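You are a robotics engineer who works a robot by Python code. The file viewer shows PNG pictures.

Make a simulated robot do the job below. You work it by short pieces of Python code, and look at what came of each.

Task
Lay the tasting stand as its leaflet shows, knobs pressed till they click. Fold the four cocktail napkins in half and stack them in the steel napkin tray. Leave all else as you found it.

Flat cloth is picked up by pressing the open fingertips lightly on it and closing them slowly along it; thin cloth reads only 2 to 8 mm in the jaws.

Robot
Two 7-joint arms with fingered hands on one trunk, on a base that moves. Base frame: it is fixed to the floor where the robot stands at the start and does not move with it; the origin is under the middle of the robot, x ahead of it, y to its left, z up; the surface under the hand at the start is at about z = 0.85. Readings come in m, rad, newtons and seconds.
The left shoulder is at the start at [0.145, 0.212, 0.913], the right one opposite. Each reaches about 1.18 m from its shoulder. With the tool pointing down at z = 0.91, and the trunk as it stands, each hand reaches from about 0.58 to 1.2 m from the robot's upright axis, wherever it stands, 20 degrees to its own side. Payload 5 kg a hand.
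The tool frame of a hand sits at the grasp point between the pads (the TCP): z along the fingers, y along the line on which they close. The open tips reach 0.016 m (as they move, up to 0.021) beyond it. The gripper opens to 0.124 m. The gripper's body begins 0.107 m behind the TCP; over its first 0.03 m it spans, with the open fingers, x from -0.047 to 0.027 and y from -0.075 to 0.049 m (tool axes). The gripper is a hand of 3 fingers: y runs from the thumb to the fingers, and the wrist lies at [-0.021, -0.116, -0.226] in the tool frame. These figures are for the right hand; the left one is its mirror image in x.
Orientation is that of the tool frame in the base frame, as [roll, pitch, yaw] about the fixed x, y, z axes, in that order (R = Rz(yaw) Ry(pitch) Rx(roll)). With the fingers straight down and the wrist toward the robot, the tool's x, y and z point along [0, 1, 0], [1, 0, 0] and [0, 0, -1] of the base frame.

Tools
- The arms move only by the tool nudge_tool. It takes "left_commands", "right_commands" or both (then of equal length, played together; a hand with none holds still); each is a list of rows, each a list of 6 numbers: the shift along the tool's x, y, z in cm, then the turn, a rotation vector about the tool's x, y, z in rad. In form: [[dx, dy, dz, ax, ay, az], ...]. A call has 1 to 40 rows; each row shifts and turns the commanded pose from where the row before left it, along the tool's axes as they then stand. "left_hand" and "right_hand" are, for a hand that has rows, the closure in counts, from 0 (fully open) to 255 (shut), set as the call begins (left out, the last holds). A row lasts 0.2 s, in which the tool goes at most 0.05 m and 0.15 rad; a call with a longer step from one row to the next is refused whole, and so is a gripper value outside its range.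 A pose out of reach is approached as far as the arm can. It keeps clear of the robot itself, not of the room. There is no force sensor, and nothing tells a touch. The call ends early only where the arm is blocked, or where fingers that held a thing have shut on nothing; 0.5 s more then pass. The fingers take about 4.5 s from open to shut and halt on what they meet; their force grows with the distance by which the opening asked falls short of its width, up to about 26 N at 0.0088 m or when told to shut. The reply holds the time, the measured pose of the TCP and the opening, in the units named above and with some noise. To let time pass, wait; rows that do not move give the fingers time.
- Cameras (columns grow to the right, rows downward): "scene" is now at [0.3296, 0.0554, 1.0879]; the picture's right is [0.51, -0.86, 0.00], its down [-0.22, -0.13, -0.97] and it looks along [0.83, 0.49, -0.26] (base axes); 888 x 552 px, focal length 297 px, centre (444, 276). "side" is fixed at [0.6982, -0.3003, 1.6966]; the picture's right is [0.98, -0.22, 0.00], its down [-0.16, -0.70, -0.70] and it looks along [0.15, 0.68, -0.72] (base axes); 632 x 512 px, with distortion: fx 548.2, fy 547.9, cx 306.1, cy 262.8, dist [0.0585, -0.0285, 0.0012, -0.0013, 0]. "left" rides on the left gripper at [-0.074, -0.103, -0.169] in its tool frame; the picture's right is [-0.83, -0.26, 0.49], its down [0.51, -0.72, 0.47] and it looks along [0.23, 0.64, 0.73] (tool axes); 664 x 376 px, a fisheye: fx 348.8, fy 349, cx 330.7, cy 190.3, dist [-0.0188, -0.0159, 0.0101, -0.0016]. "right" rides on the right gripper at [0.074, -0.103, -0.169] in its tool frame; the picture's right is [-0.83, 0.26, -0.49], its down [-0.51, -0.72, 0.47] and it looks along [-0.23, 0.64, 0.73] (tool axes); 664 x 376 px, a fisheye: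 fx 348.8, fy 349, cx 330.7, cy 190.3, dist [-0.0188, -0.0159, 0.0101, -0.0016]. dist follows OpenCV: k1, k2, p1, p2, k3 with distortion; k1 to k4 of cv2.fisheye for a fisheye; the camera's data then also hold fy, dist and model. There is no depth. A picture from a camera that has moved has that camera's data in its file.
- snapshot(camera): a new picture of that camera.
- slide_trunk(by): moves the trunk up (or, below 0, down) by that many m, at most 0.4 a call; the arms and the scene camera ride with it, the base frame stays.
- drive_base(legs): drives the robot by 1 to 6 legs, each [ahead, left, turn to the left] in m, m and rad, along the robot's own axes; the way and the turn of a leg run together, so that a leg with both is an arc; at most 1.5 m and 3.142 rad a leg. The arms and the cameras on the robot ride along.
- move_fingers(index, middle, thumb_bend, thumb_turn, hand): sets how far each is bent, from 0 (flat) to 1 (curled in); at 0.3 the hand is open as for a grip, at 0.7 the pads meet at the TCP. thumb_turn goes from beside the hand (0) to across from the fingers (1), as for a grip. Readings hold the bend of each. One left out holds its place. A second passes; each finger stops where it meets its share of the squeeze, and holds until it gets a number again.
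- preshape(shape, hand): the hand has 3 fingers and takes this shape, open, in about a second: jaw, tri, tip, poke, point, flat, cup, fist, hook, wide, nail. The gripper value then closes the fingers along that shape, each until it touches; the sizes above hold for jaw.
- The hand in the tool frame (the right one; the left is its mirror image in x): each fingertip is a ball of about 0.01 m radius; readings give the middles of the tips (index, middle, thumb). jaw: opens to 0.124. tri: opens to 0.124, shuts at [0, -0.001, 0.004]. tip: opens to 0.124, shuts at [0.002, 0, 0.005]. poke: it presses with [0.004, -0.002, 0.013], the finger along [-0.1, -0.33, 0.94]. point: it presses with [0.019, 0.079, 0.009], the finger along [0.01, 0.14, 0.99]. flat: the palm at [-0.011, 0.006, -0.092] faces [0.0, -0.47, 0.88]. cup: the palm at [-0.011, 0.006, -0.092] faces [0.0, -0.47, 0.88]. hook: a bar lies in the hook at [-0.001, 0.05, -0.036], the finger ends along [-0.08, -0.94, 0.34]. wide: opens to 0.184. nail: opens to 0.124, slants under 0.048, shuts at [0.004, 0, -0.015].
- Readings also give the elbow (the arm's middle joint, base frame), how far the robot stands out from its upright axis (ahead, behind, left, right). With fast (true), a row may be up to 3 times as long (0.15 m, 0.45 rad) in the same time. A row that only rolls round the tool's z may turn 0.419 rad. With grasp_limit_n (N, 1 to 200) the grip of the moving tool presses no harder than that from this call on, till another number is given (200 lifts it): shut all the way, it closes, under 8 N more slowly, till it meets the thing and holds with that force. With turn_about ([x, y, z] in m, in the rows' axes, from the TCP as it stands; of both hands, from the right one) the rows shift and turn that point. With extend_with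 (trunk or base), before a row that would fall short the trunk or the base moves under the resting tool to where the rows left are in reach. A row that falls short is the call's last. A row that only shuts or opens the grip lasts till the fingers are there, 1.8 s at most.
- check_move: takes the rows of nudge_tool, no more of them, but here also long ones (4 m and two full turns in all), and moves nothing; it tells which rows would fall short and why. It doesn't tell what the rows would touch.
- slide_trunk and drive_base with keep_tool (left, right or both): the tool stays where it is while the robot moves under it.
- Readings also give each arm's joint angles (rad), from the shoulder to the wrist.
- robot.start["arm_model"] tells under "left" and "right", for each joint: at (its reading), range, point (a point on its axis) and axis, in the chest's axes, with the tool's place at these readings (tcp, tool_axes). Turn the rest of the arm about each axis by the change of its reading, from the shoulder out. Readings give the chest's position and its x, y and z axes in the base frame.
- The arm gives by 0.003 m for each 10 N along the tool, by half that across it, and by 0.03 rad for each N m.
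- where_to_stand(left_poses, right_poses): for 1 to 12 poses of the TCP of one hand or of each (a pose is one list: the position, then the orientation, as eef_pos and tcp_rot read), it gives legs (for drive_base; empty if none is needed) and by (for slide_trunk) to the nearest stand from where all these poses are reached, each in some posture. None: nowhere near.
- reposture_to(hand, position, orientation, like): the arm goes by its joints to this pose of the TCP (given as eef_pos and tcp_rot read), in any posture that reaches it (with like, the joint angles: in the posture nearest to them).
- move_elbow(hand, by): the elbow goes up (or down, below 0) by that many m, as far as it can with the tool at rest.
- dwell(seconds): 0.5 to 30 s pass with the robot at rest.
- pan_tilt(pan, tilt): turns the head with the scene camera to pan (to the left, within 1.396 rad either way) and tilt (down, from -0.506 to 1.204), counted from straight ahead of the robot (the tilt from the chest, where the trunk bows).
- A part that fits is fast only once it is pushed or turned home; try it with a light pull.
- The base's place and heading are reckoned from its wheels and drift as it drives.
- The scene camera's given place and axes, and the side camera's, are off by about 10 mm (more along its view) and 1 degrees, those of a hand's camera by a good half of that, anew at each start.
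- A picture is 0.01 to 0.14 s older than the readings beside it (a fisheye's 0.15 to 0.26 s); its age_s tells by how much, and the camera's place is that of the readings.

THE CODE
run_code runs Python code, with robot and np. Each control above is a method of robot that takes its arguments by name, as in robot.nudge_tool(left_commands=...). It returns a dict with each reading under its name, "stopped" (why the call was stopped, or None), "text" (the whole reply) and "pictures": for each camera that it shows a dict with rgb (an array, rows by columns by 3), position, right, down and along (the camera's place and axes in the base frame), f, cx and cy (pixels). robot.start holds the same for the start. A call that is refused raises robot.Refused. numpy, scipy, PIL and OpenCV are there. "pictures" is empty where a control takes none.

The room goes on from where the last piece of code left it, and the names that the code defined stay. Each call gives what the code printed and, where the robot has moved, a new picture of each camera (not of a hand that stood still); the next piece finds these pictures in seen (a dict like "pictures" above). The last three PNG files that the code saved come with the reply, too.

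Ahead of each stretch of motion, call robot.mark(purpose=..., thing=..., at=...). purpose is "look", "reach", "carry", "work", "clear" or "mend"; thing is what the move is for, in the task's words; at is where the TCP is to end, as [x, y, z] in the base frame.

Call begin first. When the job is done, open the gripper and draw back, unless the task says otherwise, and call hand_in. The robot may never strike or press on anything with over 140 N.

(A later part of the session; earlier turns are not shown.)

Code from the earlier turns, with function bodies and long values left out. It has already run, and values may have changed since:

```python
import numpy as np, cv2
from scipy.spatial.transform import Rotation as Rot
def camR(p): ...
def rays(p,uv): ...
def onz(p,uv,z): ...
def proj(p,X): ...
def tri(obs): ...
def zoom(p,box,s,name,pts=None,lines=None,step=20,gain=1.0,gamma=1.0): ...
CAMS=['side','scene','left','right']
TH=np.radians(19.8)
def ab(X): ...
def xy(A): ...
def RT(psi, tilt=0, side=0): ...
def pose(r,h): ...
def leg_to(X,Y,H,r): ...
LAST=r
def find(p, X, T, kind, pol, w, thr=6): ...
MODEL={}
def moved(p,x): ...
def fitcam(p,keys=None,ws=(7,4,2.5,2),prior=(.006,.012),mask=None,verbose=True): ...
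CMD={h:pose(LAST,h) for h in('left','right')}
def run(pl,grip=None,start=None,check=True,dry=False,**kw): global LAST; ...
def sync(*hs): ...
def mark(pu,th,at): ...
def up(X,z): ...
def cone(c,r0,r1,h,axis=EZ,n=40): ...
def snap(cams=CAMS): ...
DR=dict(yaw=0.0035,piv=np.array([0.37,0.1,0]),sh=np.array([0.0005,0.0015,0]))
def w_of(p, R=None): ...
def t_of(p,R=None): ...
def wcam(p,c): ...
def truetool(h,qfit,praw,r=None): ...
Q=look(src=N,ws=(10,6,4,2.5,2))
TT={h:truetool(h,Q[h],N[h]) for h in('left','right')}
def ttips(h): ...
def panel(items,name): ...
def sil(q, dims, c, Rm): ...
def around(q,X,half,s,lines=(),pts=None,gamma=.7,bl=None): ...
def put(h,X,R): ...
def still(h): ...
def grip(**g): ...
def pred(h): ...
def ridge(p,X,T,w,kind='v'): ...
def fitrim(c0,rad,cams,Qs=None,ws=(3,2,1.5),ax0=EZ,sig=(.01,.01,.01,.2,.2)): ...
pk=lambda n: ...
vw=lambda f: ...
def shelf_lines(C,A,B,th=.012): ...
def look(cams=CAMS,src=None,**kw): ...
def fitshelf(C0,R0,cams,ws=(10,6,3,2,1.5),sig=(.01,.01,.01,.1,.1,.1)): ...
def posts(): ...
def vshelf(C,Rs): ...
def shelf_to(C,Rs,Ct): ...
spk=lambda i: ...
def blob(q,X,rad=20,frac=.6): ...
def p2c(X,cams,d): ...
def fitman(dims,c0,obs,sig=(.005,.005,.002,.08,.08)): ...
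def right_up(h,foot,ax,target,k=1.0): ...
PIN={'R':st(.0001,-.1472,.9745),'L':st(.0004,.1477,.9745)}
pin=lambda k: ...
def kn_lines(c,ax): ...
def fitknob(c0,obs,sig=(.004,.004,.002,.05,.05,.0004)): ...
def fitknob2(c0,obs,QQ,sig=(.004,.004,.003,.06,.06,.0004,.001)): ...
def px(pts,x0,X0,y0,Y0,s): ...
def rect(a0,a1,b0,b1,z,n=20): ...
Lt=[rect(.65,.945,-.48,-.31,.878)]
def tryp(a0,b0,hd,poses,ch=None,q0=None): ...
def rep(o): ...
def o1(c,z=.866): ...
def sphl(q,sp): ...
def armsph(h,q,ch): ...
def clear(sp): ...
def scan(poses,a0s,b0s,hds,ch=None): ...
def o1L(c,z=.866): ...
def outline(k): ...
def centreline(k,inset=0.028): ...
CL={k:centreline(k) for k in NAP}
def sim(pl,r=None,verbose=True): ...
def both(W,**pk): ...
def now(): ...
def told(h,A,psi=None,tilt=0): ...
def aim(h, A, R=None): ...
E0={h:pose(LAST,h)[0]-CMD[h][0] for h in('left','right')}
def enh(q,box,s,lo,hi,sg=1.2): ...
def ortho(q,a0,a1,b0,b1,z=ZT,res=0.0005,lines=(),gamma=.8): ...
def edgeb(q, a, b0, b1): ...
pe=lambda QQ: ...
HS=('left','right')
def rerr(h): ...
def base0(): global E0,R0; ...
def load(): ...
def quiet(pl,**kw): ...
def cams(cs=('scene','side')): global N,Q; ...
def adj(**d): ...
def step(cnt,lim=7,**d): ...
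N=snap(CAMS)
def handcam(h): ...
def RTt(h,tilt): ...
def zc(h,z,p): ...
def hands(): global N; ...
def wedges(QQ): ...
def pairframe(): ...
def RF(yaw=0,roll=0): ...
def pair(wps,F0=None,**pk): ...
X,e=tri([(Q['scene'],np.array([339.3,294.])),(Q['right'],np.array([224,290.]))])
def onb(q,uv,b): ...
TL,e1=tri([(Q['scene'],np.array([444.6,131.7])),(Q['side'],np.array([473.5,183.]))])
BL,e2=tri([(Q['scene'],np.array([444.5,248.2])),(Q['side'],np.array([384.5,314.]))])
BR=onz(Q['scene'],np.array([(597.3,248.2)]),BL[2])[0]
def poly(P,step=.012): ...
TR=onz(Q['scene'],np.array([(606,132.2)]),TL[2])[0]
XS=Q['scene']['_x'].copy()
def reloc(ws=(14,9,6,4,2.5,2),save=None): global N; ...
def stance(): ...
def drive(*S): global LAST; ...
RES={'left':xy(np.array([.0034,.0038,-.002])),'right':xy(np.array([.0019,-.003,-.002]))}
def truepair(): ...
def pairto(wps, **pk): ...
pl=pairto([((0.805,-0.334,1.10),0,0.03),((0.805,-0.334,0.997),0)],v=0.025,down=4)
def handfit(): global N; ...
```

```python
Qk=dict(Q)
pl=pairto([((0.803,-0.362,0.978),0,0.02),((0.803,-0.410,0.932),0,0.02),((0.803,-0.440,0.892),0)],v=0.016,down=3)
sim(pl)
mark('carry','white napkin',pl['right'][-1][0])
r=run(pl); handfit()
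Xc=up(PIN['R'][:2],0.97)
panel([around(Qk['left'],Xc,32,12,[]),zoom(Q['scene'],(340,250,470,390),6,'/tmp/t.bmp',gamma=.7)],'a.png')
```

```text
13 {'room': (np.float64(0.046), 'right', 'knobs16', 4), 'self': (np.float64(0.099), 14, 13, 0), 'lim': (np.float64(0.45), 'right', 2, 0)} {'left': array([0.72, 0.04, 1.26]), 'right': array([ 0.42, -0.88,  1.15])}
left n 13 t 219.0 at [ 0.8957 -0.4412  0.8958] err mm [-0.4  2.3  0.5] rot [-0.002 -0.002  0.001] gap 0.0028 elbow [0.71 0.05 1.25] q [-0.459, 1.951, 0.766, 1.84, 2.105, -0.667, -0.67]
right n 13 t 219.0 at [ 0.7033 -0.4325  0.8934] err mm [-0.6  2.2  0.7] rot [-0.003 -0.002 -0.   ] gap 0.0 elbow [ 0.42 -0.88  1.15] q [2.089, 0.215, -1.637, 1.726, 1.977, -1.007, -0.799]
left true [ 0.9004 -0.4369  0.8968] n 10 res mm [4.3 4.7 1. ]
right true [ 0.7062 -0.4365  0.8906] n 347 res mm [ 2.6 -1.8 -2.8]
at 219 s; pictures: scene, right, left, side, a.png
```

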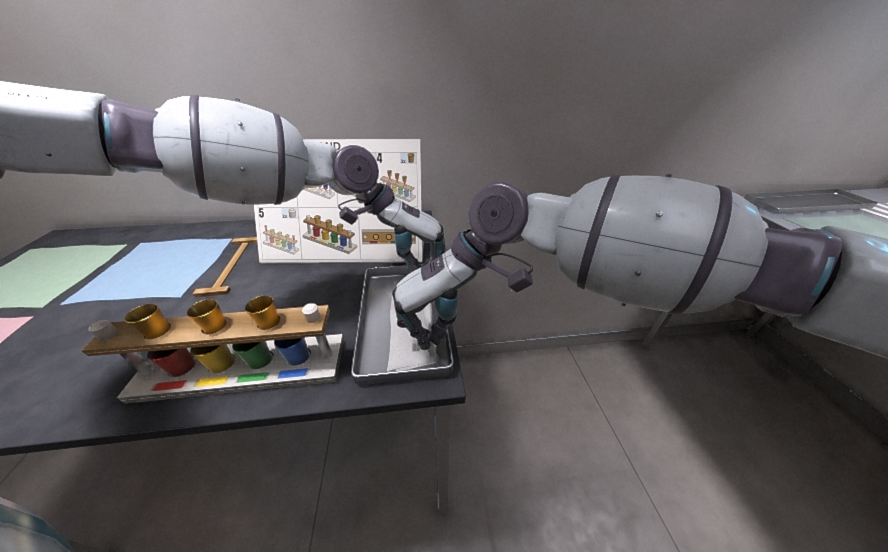

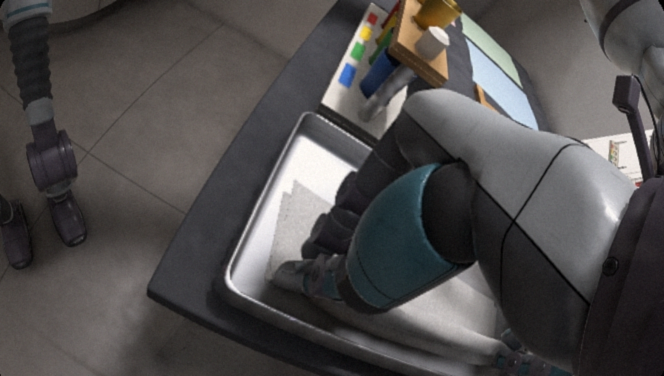

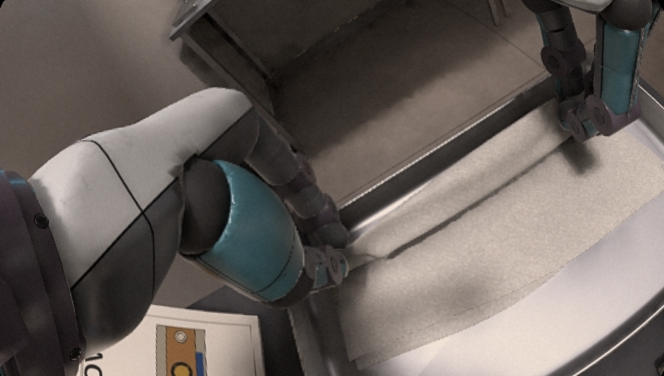

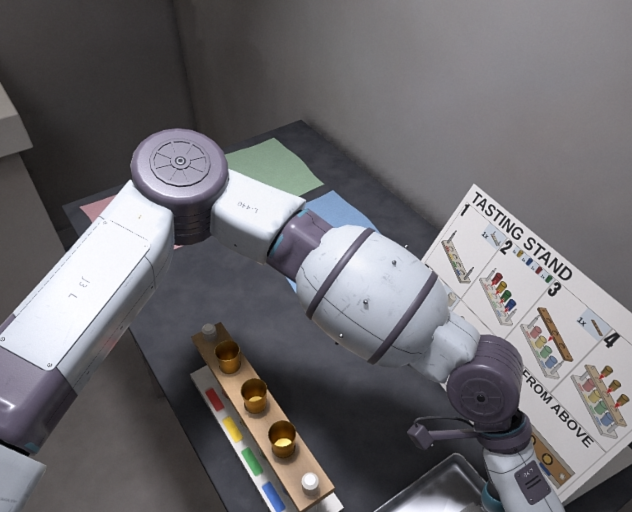

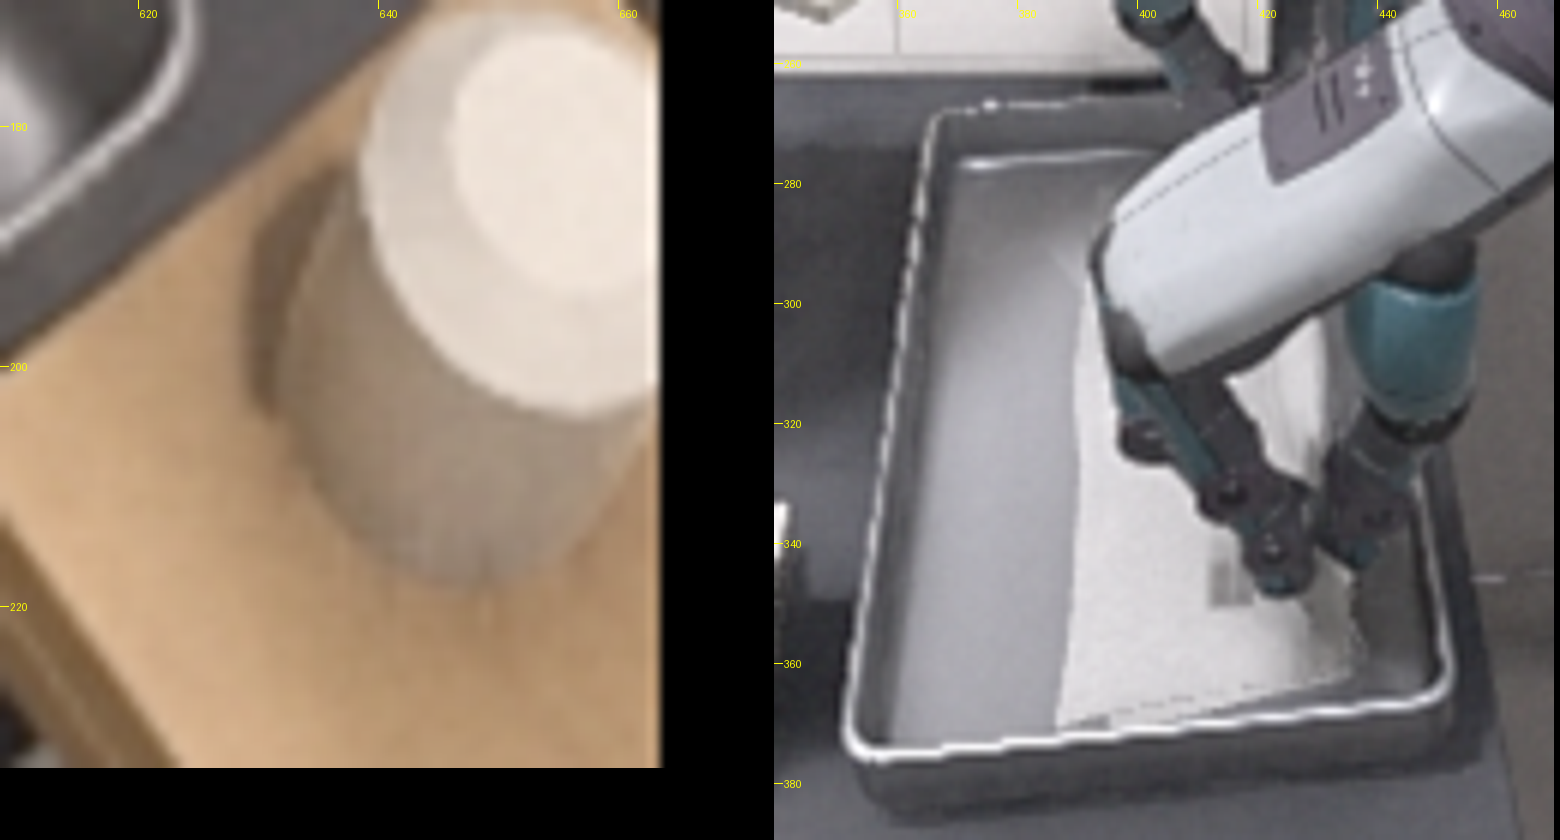

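```python
Q['left']=handcam('left')
Li=[rect(.656,.941,-.476,-.313,.852)]
tipl=[cone(up(c[:2],.852),.01,.01,0)[0] for h in HS for c in ttips(h)]
panel([ortho(Q[c],.63,.97,-.51,-.29,z=.853,lines=Li+tipl,res=.0004,gamma=.8) for c in('left','scene','right')],'a.png')
zoom(Q['right'],(220,130,420,376),4,'b.png',gamma=.6)
```

```text
at 219 s; pictures: a.png, b.png
```

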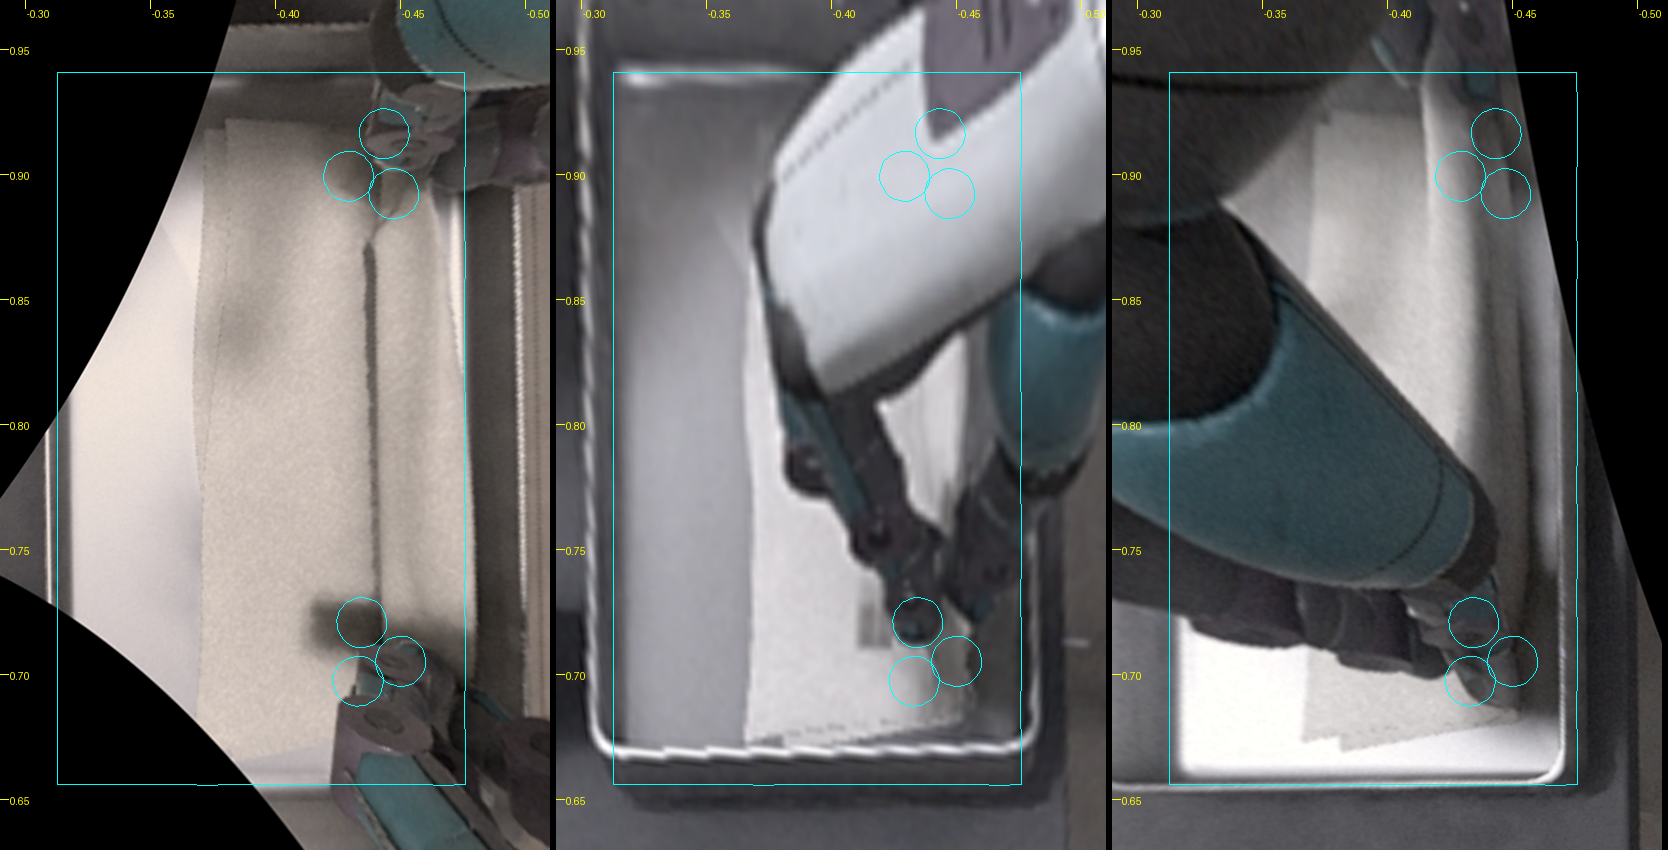

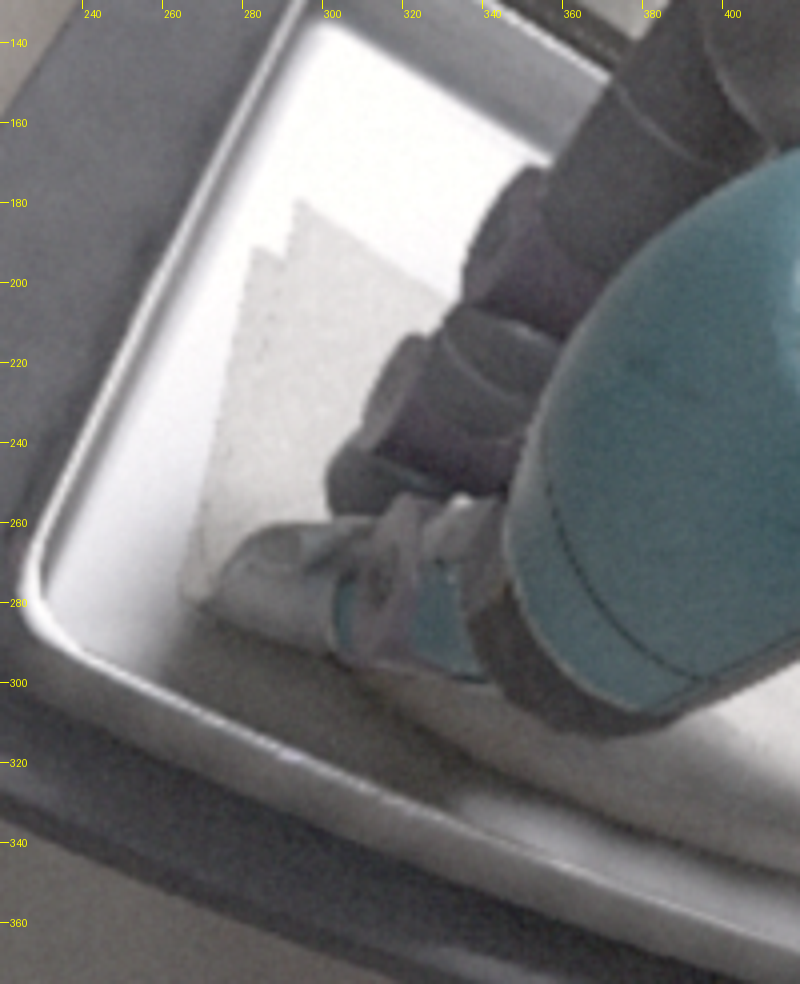

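```python
mark('mend','white napkin: lay it again from the left wall',CMD['right'][0])
pl=pairto([((0.804,-0.395,0.94),0,0.03),((0.805,-0.325,1.0),0)],v=0.022)
r=quiet(pl)
pl=pairto([((0.805,-0.325,0.985),0,0.005),((0.805,-0.331,0.972),0,0.008),((0.805,-0.385,0.925),0,0.02),((0.805,-0.423,0.892),0,0.01),((0.805,-0.440,0.8775),0)],v=0.016,up=2,down=3)
sim(pl)
mark('carry','white napkin',pl['right'][-1][0])
r=run(pl); handfit(); Q['left']=handcam('left'); TT['left']=truetool('left',Q['left'],N['left'])
def traypics():
    tipl=[cone(up(c[:2],.852),.01,.01,0)[0] for h in HS for c in ttips(h)]
    panel([ortho(Q[c],.63,.97,-.51,-.29,z=.853,lines=Li+tipl,res=.0004,gamma=.8) for c in('left','scene','right')],'a.png')
traypics()
```

```text
14 {'room': (np.float64(0.022), 'right', 'knobs16', 5), 'self': (np.float64(0.099), 14, 13, 0), 'lim': (np.float64(0.43), 'right', 2, 0)} {'left': array([0.72, 0.04, 1.25]), 'right': array([ 0.42, -0.87,  1.14])}
left n 14 t 224.9 at [ 0.8974 -0.4416  0.881 ] err mm [-0.8  1.9  0.2] rot [-0.002 -0.002  0.001] gap 0.0028 elbow [0.72 0.04 1.25] q [-0.461, 1.965, 0.737, 1.831, 2.128, -0.637, -0.698]
right n 14 t 224.9 at [ 0.7054 -0.4327  0.8786] err mm [-0.5  2.   0.4] rot [-0.003 -0.002 -0.   ] gap 0.0 elbow [ 0.42 -0.87  1.14] q [2.075, 0.213, -1.646, 1.717, 1.969, -0.997, -0.81]
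left true [ 0.9    -0.4423  0.8829] n 3 res mm [ 2.2 -0.4  1.9]
right true [ 0.7085 -0.4367  0.8762] n 338 res mm [ 2.8 -1.7 -2.4]
at 225 s; pictures: scene, right, left, side, a.png
```

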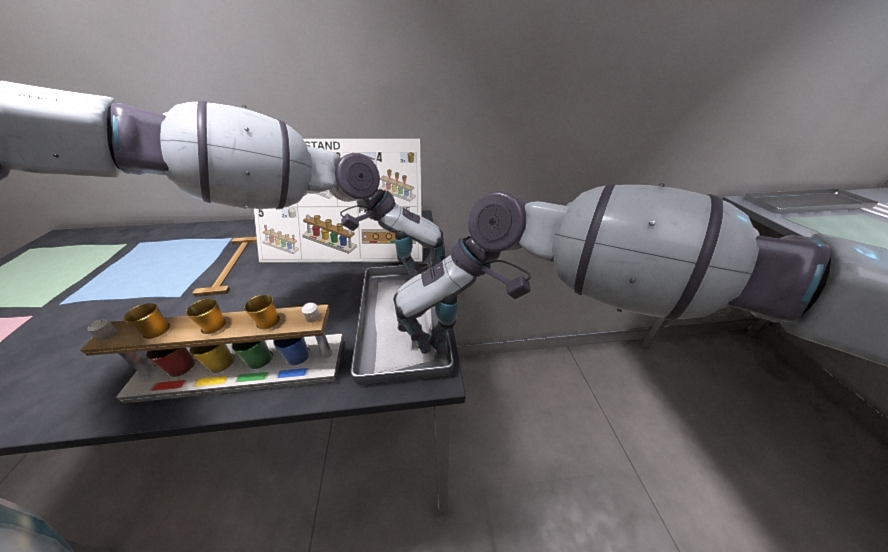

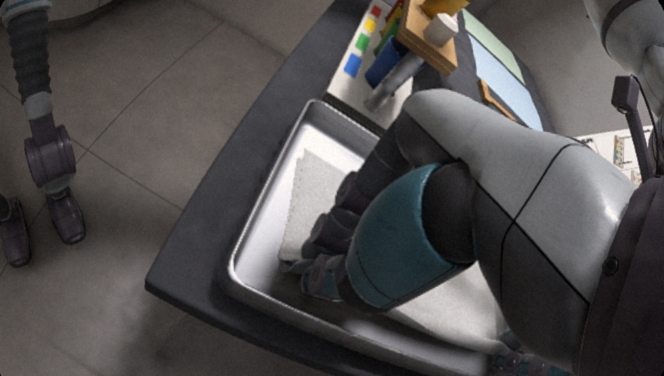

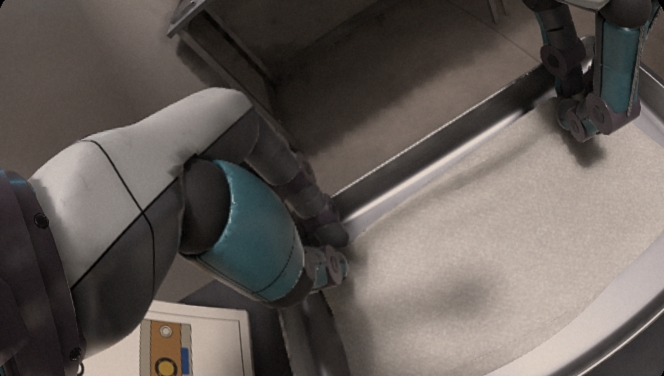

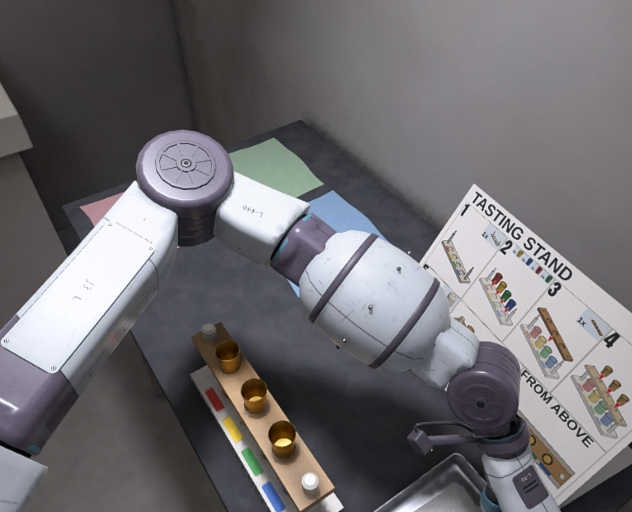

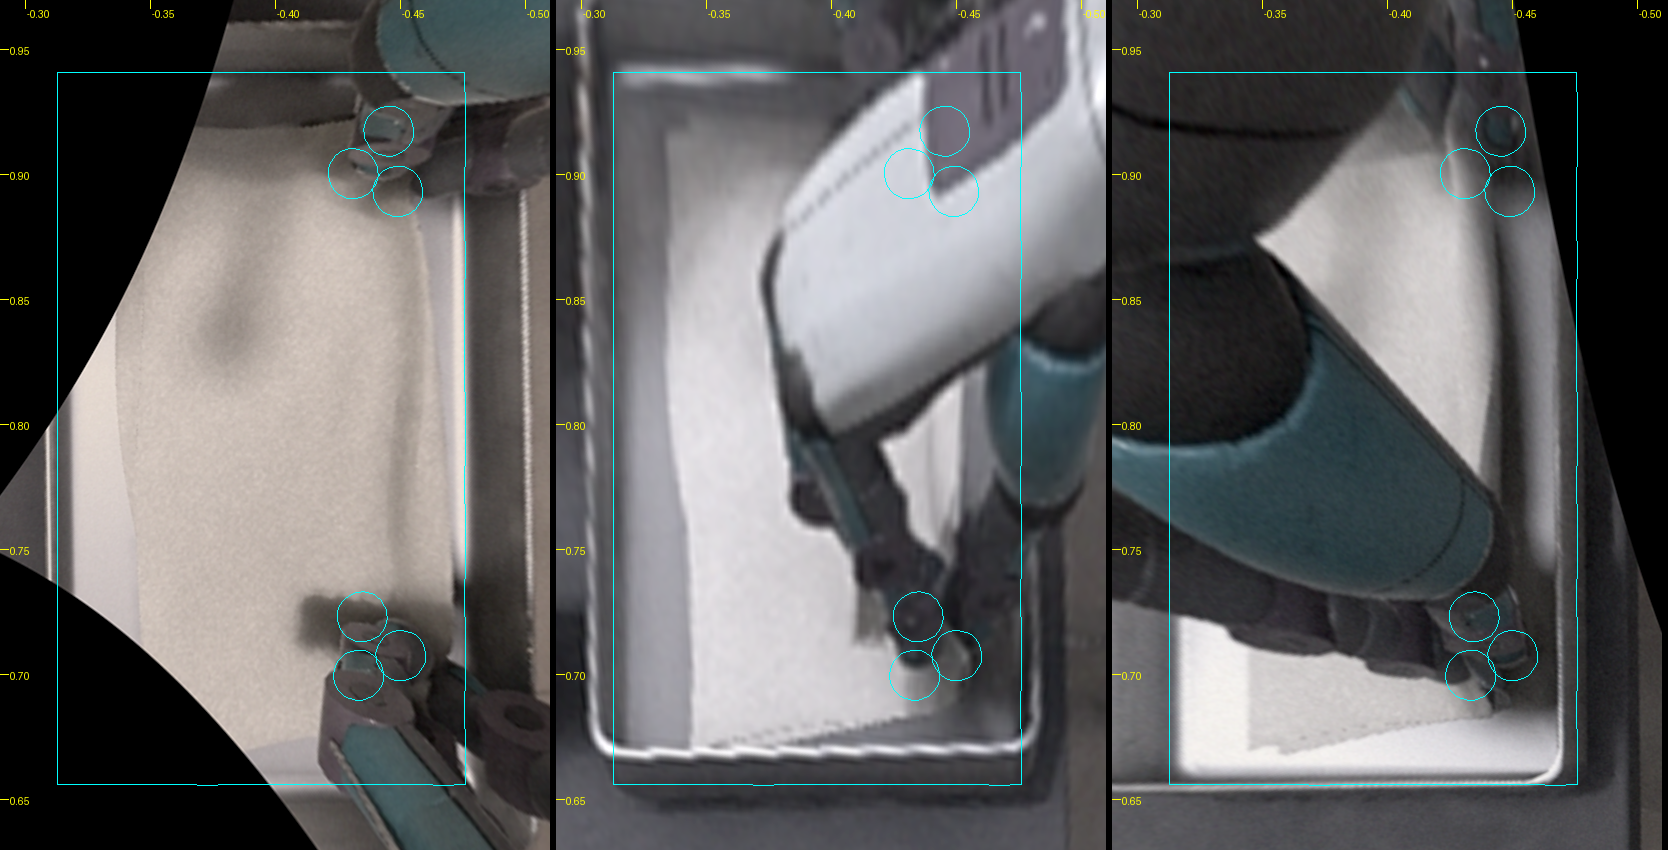

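```python
mark('clear','white napkin',CMD['right'][0]+[0,0,0.06])
r=quiet({h:still(h) for h in HS},grip={h:218 for h in HS},grasp_limit_n=14); load()
if r['stopped']: sync()
pl=pairto([((0.805,-0.451,0.893),0,0.008),((0.805,-0.458,0.94),0)],v=0.012,up=2,down=2)
r=quiet(pl); load()
if r['stopped']: sync()
handfit(); Q['left']=handcam('left'); TT['left']=truetool('left',Q['left'],N['left']); traypics()
```

```text
left z 0.8822 press mm 1.9 roll -0.0069 gap 0.0164 [[-0.0087, 0.0188, 0.0053], [0.0162, 0.0195, 0.005], [0.0003, -0.02, 0.0039]]
right z 0.8793 press mm 1.4 roll -0.0017 gap 0.0182 [[0.0072, 0.0186, 0.0049], [-0.0163, 0.0188, 0.0046], [0.0003, -0.02, 0.0039]]
left z 0.9442 press mm 1.4 roll -0.0009 gap 0.016 [[-0.0087, 0.0188, 0.0053], [0.0156, 0.0176, 0.0056], [0.0003, -0.02, 0.0039]]
right z 0.9411 press mm 0.7 roll -0.0017 gap 0.0182 [[0.0072, 0.0186, 0.0049], [-0.0163, 0.0188, 0.0046], [0.0003, -0.02, 0.0039]]
left true [ 0.9029 -0.4557  0.9457] n 14 res mm [5.1 4.4 1.5]
right true [ 0.7096 -0.4553  0.9388] n 384 res mm [ 3.3 -1.2 -2.3]
at 229 s; pictures: scene, right, left, side, a.png
```

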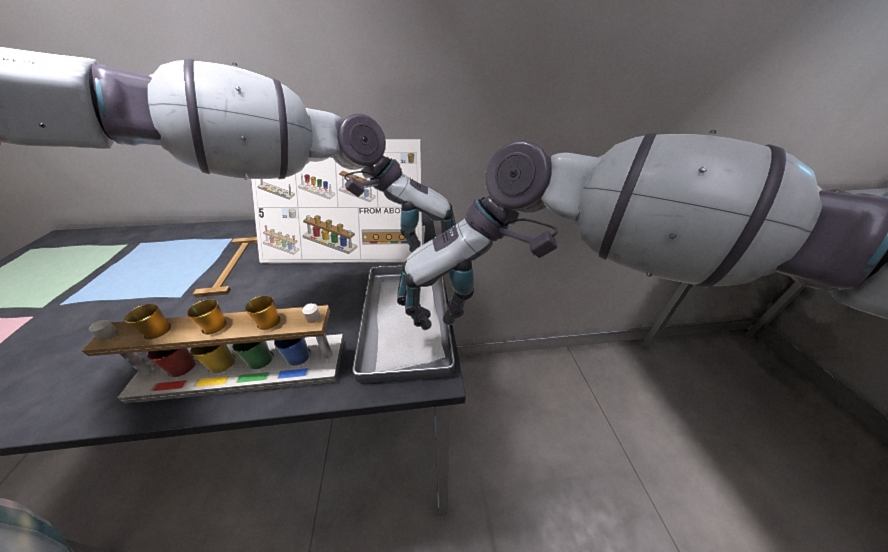

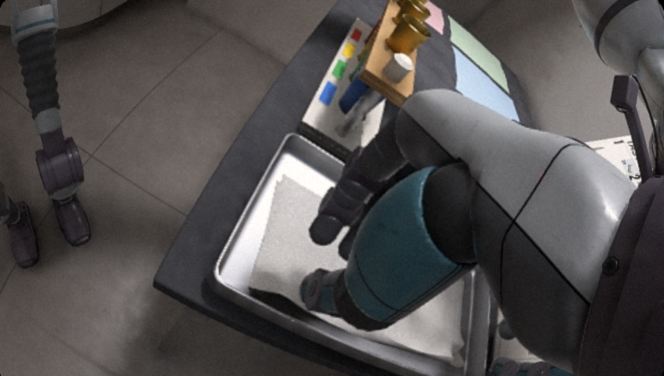

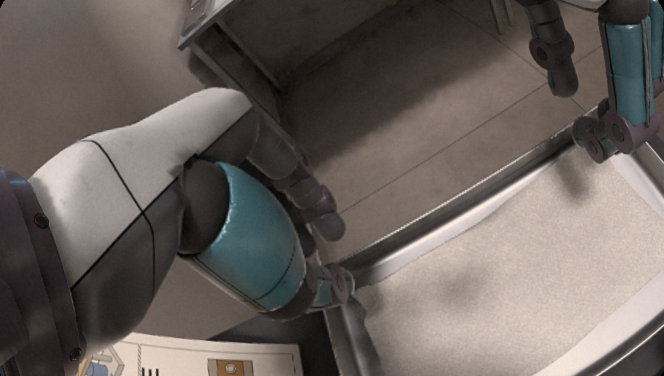

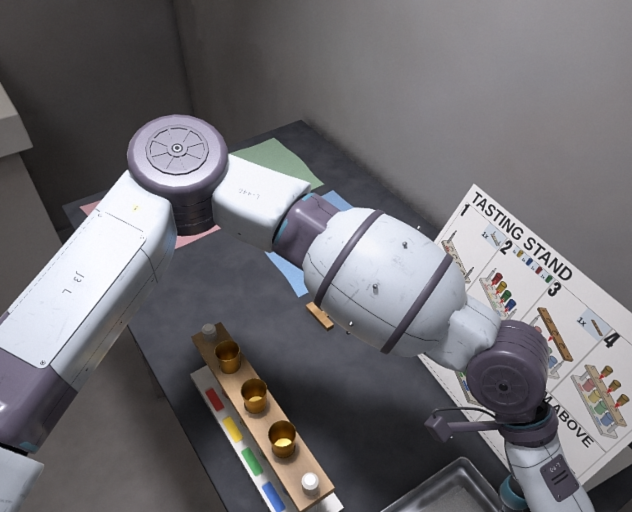

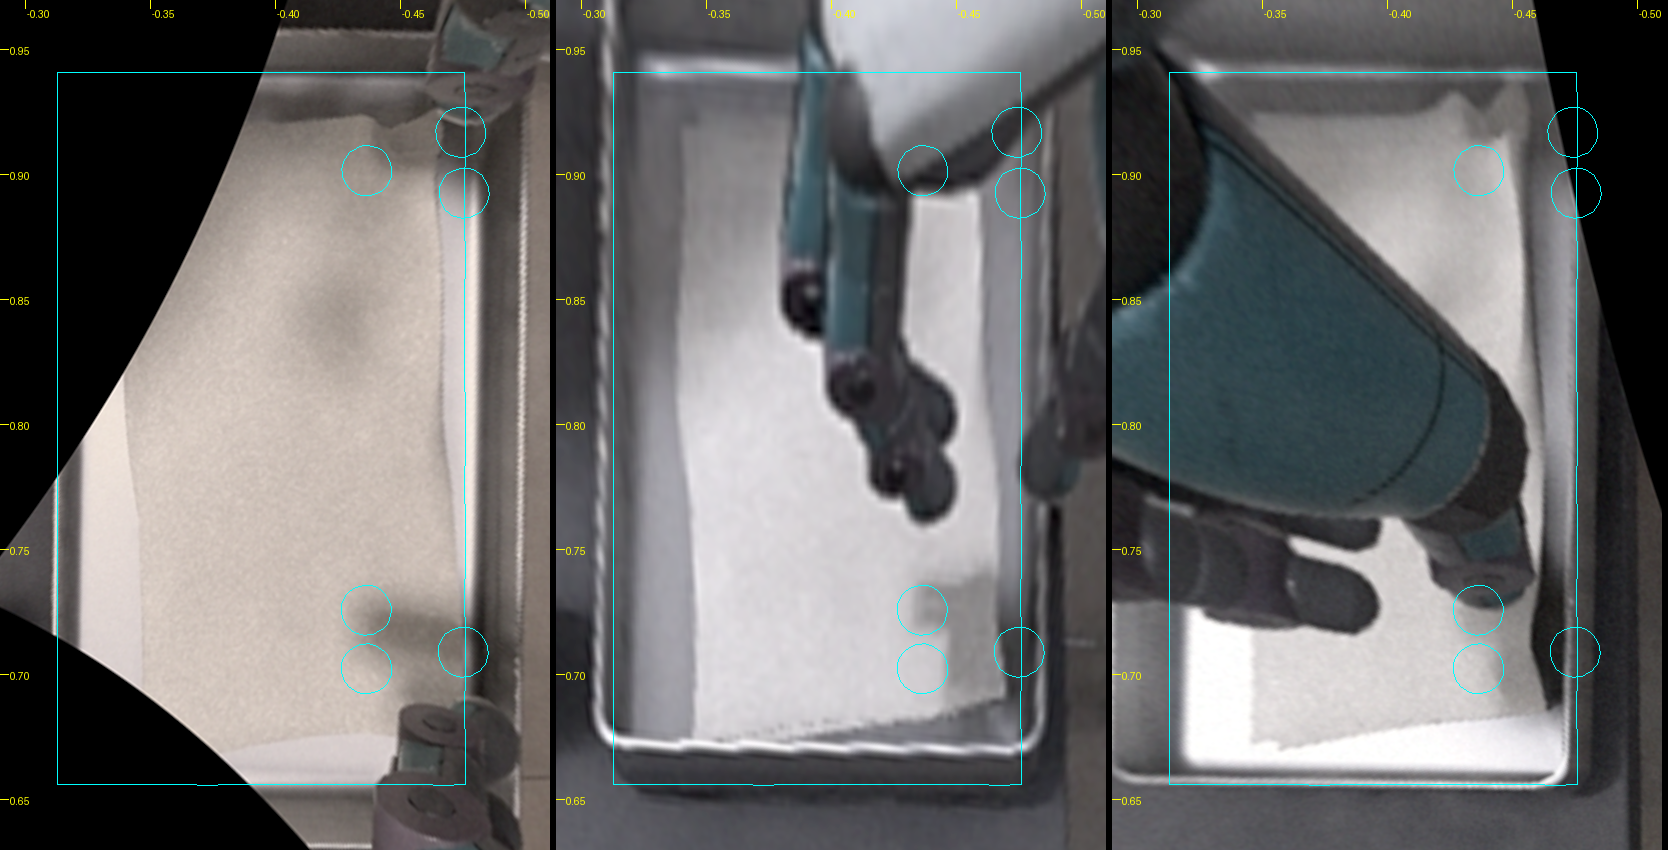

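```python
TILT={'left':1.4,'right':0.8}
def hpose(h,A,psi): return t_of(xy(np.array(A,float))-RES[h],RT(psi,TILT[h]))
def pickposes(k,z,db=0,da=0):
    nR,nL=CL[k]; y=np.degrees(np.arctan2(nL[1]-nR[1],nL[0]-nR[0]))
    return {'left':hpose('left',(nL[0]+da,nL[1]+db,z),-90+y),'right':hpose('right',(nR[0]+da,nR[1]+db,z),90+y)}
S0=stance(); S1=(0.11,0.425,S0[2])
for h in HS: pass
P=pickposes('pink',1.065,db=S0[1]-S1[1],da=S0[0]-S1[0])
pl=both({h:[(CMD[h][0]+[0,0,0.125]+xy(np.array([0,0.01,0])),CMD[h][1],0.05),P[h]] for h in HS})
sim(pl)
o=tryp(*S1,o1L((0.766,0.503)),q0={h:np.array(LAST[h+'_joint angles']) for h in HS}); print(rep(o))
mark('reach','pink napkin',pickposes('pink',0.865)['right'][0])
r=run(pl,grip={h:115 for h in HS},grasp_limit_n=7)
if r is not None and not r['stopped']:
    now(); drive(S1); reloc(save='a.png')
```

```text
10 {'room': (np.float64(0.107), 'right', 'knobs16', 0), 'self': (np.float64(0.098), 14, 13, 3), 'lim': (np.float64(0.34), 'right', 2, 9)} {'left': array([0.61, 0.17, 1.17]), 'right': array([ 0.49, -0.76,  1.28])}
l e0 m0.61(j4) el[0.58 0.94 1.15] q[-0.2  1.5  0.7  1.9  2.  -1.  -0.8] | r e0 m0.33(j2) el[ 0.49 -0.01  1.14] q[ 2.1 -0.1 -1.7  1.7  1.8 -0.9 -0.5]
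left n 10 t 231.0 at [ 0.8737 -0.2579  1.0672] err mm [-1.5  2.2  0.2] rot [-0.002 -0.002  0.003] gap 0.0652 elbow [0.61 0.18 1.17] q [0.009, 1.541, 0.833, 1.885, 2.056, -1.321, -0.686]
right n 10 t 231.0 at [ 0.6798 -0.2447  1.0676] err mm [0.1 1.4 0.6] rot [-0.006 -0.003 -0.003] gap 0.0652 elbow [ 0.49 -0.76  1.28] q [2.358, -0.07, -1.511, 1.7, 2.061, -0.977, -0.44]
left clear (np.float64(0.1601293391513764), 'brass8')
right clear (np.float64(0.11605092339087278), 'brass16')
legs [[-0.435  0.619  0.   ]] t 236.9 stopped None gaps [0.0652, 0.0652]
fit n 572 inl 566 med 0.15 x [ 0.0045 -0.0019 -0.0005  0.001  -0.0003  0.0094]
tilt [ 0.001  -0.0003] dz -0.0002 DR yaw 0.0193 base [  0.12    0.407 -34.45 ]
at 237 s; pictures: scene, right, left, side, a.png
```

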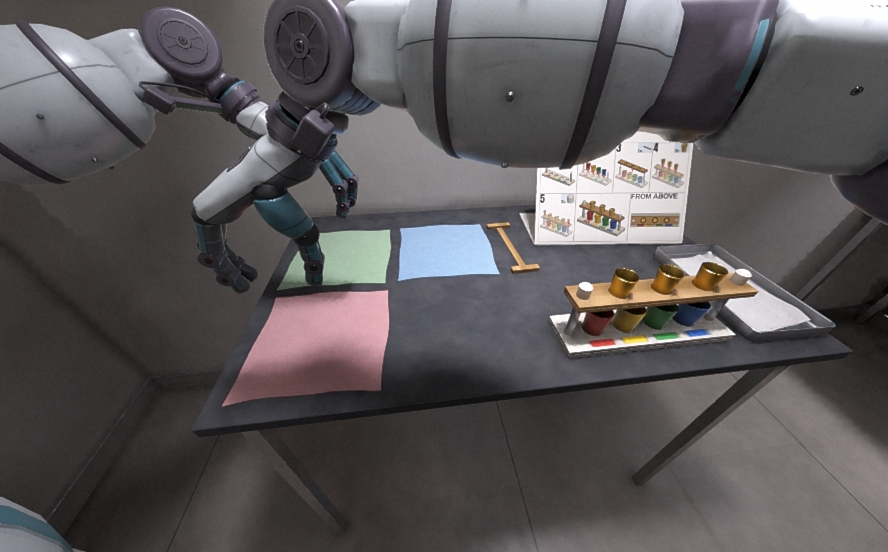

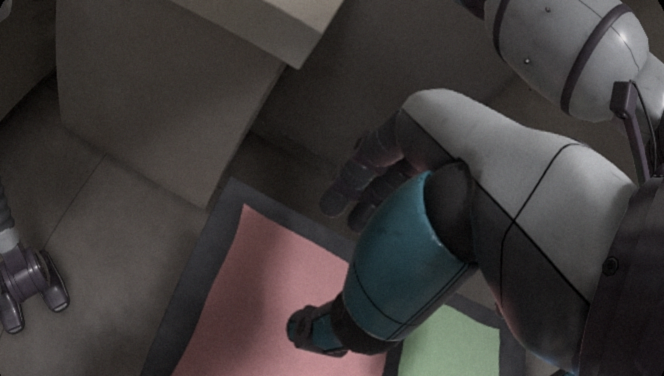

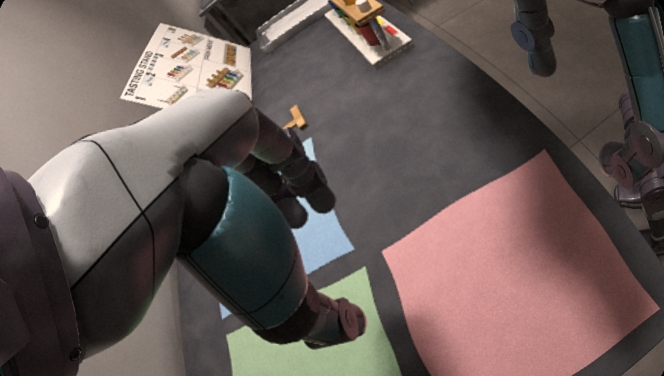

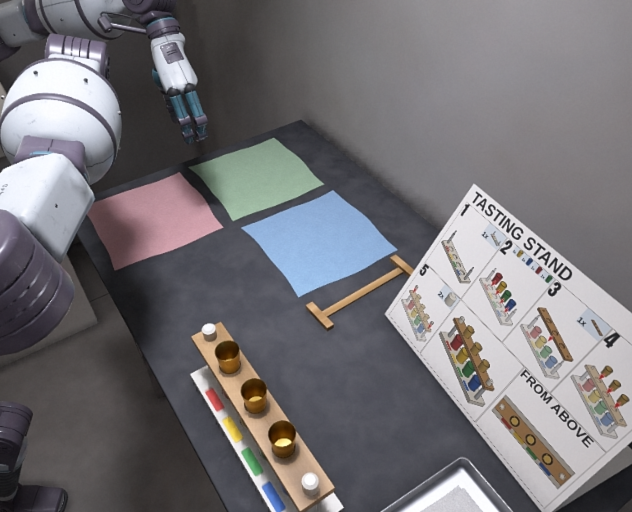

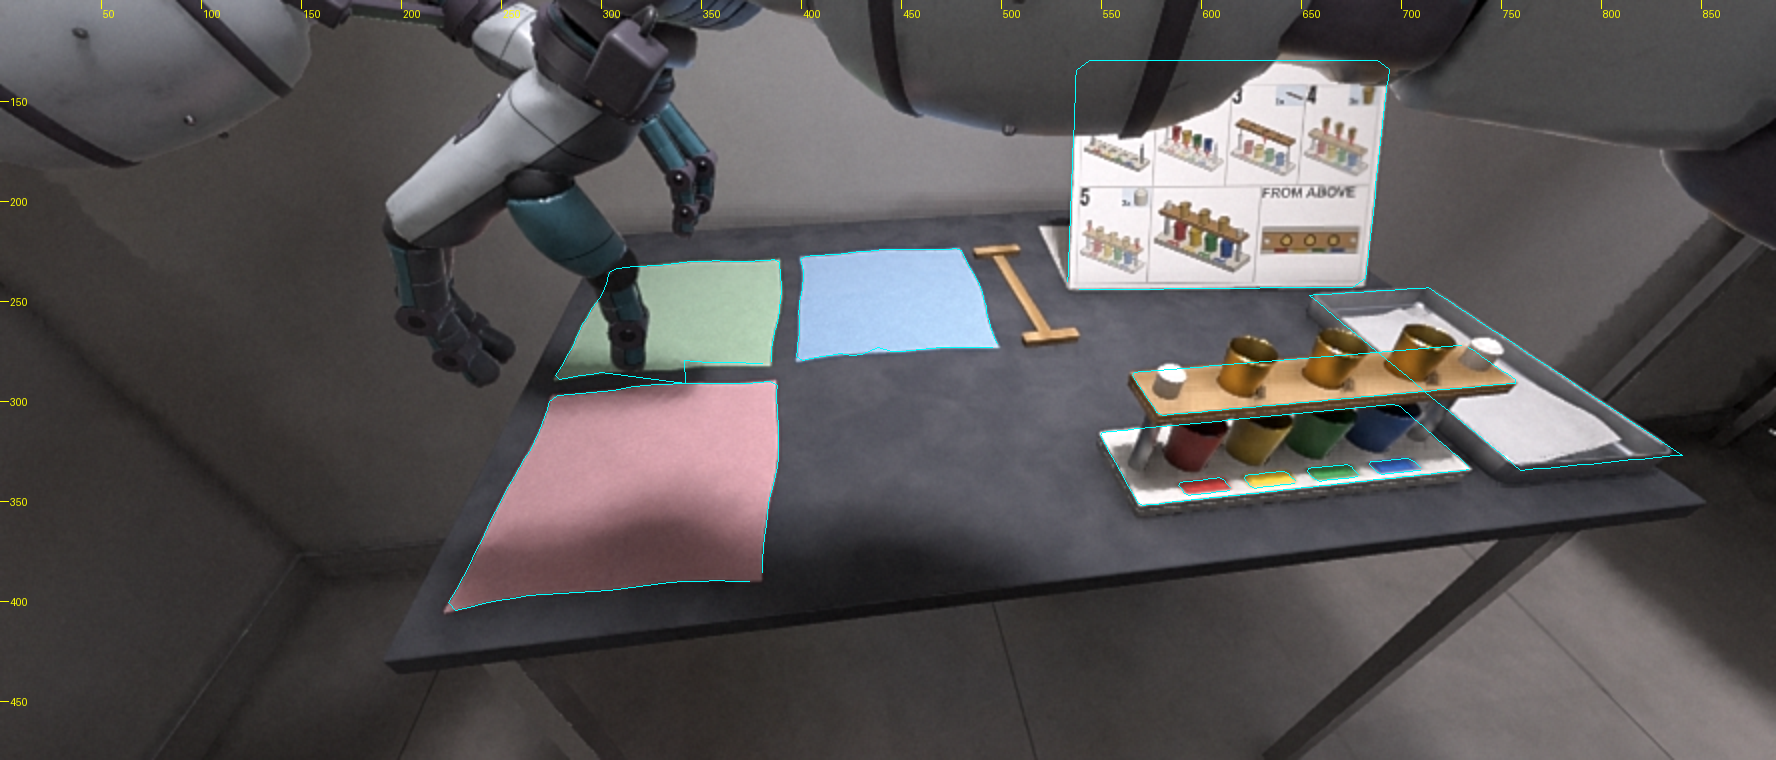

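```python
handfit()
def touchdown(k,zt,v=0.03):
    P=pickposes(k,0.865); base0(); W={}
    for h in HS:
        g=up((P[h][0]-E0[h])[:2],zt[h]-E0[h][2]); W[h]=[(g+[0,0,0.05],P[h][1],0.03),(g,P[h][1])]
    pl=both(W,v=v,down=6); sim(pl); r=run(pl); load(); now(); return r
mark('reach','pink napkin',pickposes('pink',0.865)['right'][0])
r=touchdown('pink',{'left':0.8697,'right':0.8673})
handfit(); print(CL['pink'])
```

```text
left true [0.8717 0.4831 1.0642] n 331 res mm [ 3.8  2.6 -2.7]
right true [0.6764 0.4909 1.0658] n 41 res mm [ 3.3 -1.9 -1.3]
11 {'room': (np.float64(0.129), 'right', 'brass10', 10), 'self': (np.float64(0.102), 14, 13, 0), 'lim': (np.float64(0.3), 'right', 2, 10)} {'left': array([0.59, 0.94, 1.11]), 'right': array([ 0.5 , -0.01,  1.15])}
left n 11 t 239.6 at [0.8673 0.496  0.8702] err mm [-0.5  0.9  0.5] rot [-0.002 -0.002 -0.002] gap 0.0652 elbow [0.59 0.94 1.11] q [-0.122, 1.426, 0.609, 1.918, 1.936, -1.058, -0.871]
right n 11 t 239.6 at [0.6729 0.5119 0.8674] err mm [0.5 0.9 0.1] rot [-0.001 -0.002 -0.001] gap 0.0656 elbow [ 0.5  -0.01  1.11] q [2.009, -0.096, -1.632, 1.726, 1.688, -0.922, -0.407]
left z 0.8702 press mm 0.5 roll -0.0022 gap 0.0652 [[-0.0089, 0.0429, 0.005], [0.0158, 0.0441, 0.005], [-0.0004, -0.0463, 0.0046]]
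right z 0.8674 press mm 0.1 roll -0.0015 gap 0.0656 [[0.0084, 0.0429, 0.0051], [-0.0162, 0.0432, 0.0052], [-0.002, -0.0449, 0.0037]]
left clear (np.float64(0.20065870396055235), 'cab3')
right clear (np.float64(0.10766713667077338), 'stand10')
left true [0.8651 0.4997 0.8675] n 123 res mm [ 4.7  2.6 -2.7]
right true [0.6686 0.5057 0.8658] n 11 res mm [ 2.8 -3.6 -1.6]
(array([0.6672, 0.5054]), array([0.8644, 0.5001]))
at 240 s; pictures: scene, right, left, side
```

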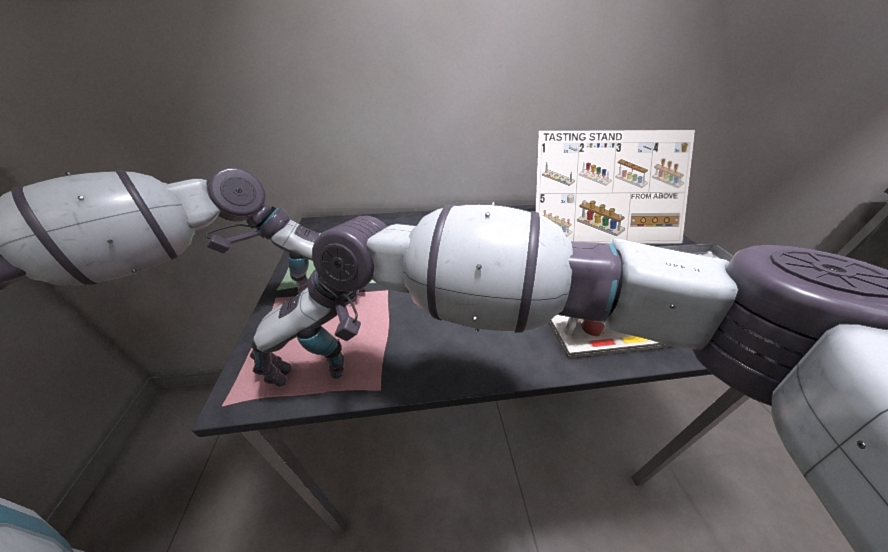

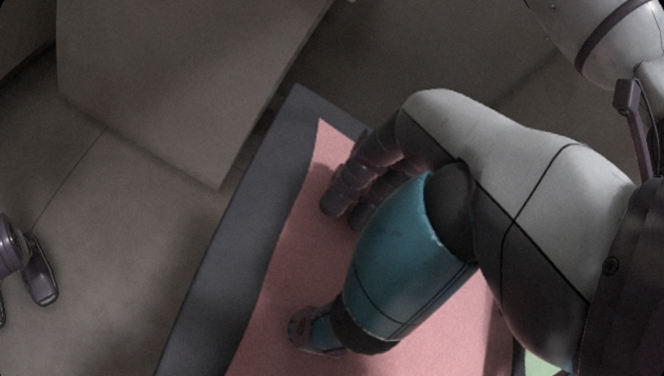

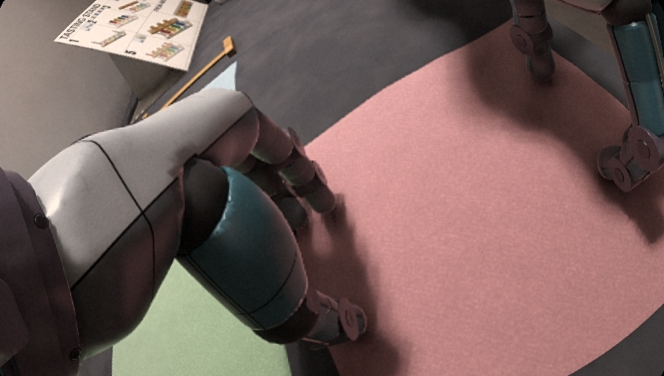

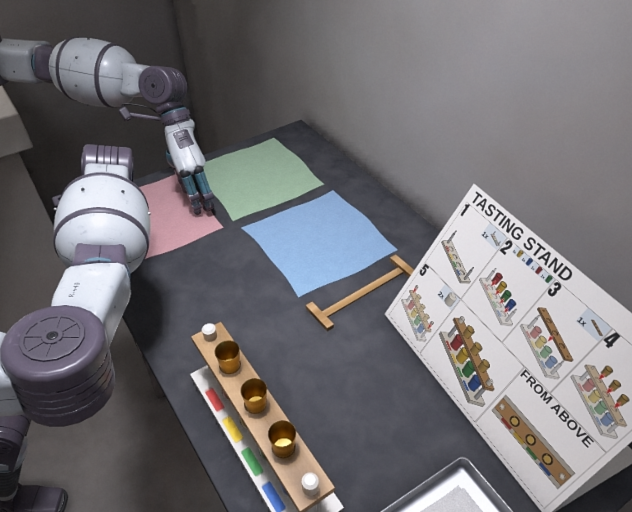

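```python
def mkwedges(k):
    O=ab(NOUT[k][0]); c=O.mean(0); aN,aF=CL[k][0][0],CL[k][1][0]
    def w(QQ):
        out={}
        for nm,a,s in(('NL',aN,1),('NR',aN,-1),('FL',aF,1),('FR',aF,-1)):
            out[nm]=tuple(round(float(edgeb(QQ[cm],a,c[1]+s*.14,c[1]+s*.07))*1e3) for cm in('scene','side'))
        return out
    return w
NOUT={k:MODEL['n'+k] for k in('pink','blue','green')}
MODEL.pop('npink')
wedges=mkwedges('pink'); pe=lambda QQ:print(wedges(QQ))
cams(); pe(Q)
mark('work','pink napkin: pinch the centre line',CMD['right'][0])
step(160,left=(-0.3,0),right=(-0.6,0))
```

```text
{'NL': (632, 583), 'NR': (384, 393), 'FL': (629, 628), 'FR': (380, 379)}
left z 0.8697 press mm 0.3 roll -0.0022 gap 0.0668 [[-0.0089, 0.0429, 0.005], [0.0158, 0.0441, 0.005], [-0.0001, -0.0447, 0.0022]]
right z 0.8674 press mm 0.7 roll -0.0015 gap 0.0672 [[0.0084, 0.0429, 0.0051], [-0.0165, 0.0441, 0.005], [0.0, -0.0443, 0.0024]]
t 241.7
left z 0.8702 press mm 0.8 roll 0.0038 gap 0.0468 [[-0.0087, 0.0333, 0.0048], [0.0162, 0.0326, 0.0038], [0.0003, -0.0348, 0.0042]]
right z 0.8678 press mm 1.1 roll -0.0075 gap 0.0404 [[0.0085, 0.0256, 0.0043], [-0.0158, 0.0297, 0.0038], [-0.0003, -0.0327, 0.0033]]
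{'NL': (619, 585), 'NR': (397, 385), 'FL': (624, 623), 'FR': (379, 377)}
at 242 s; pictures: scene, right, left, side
```

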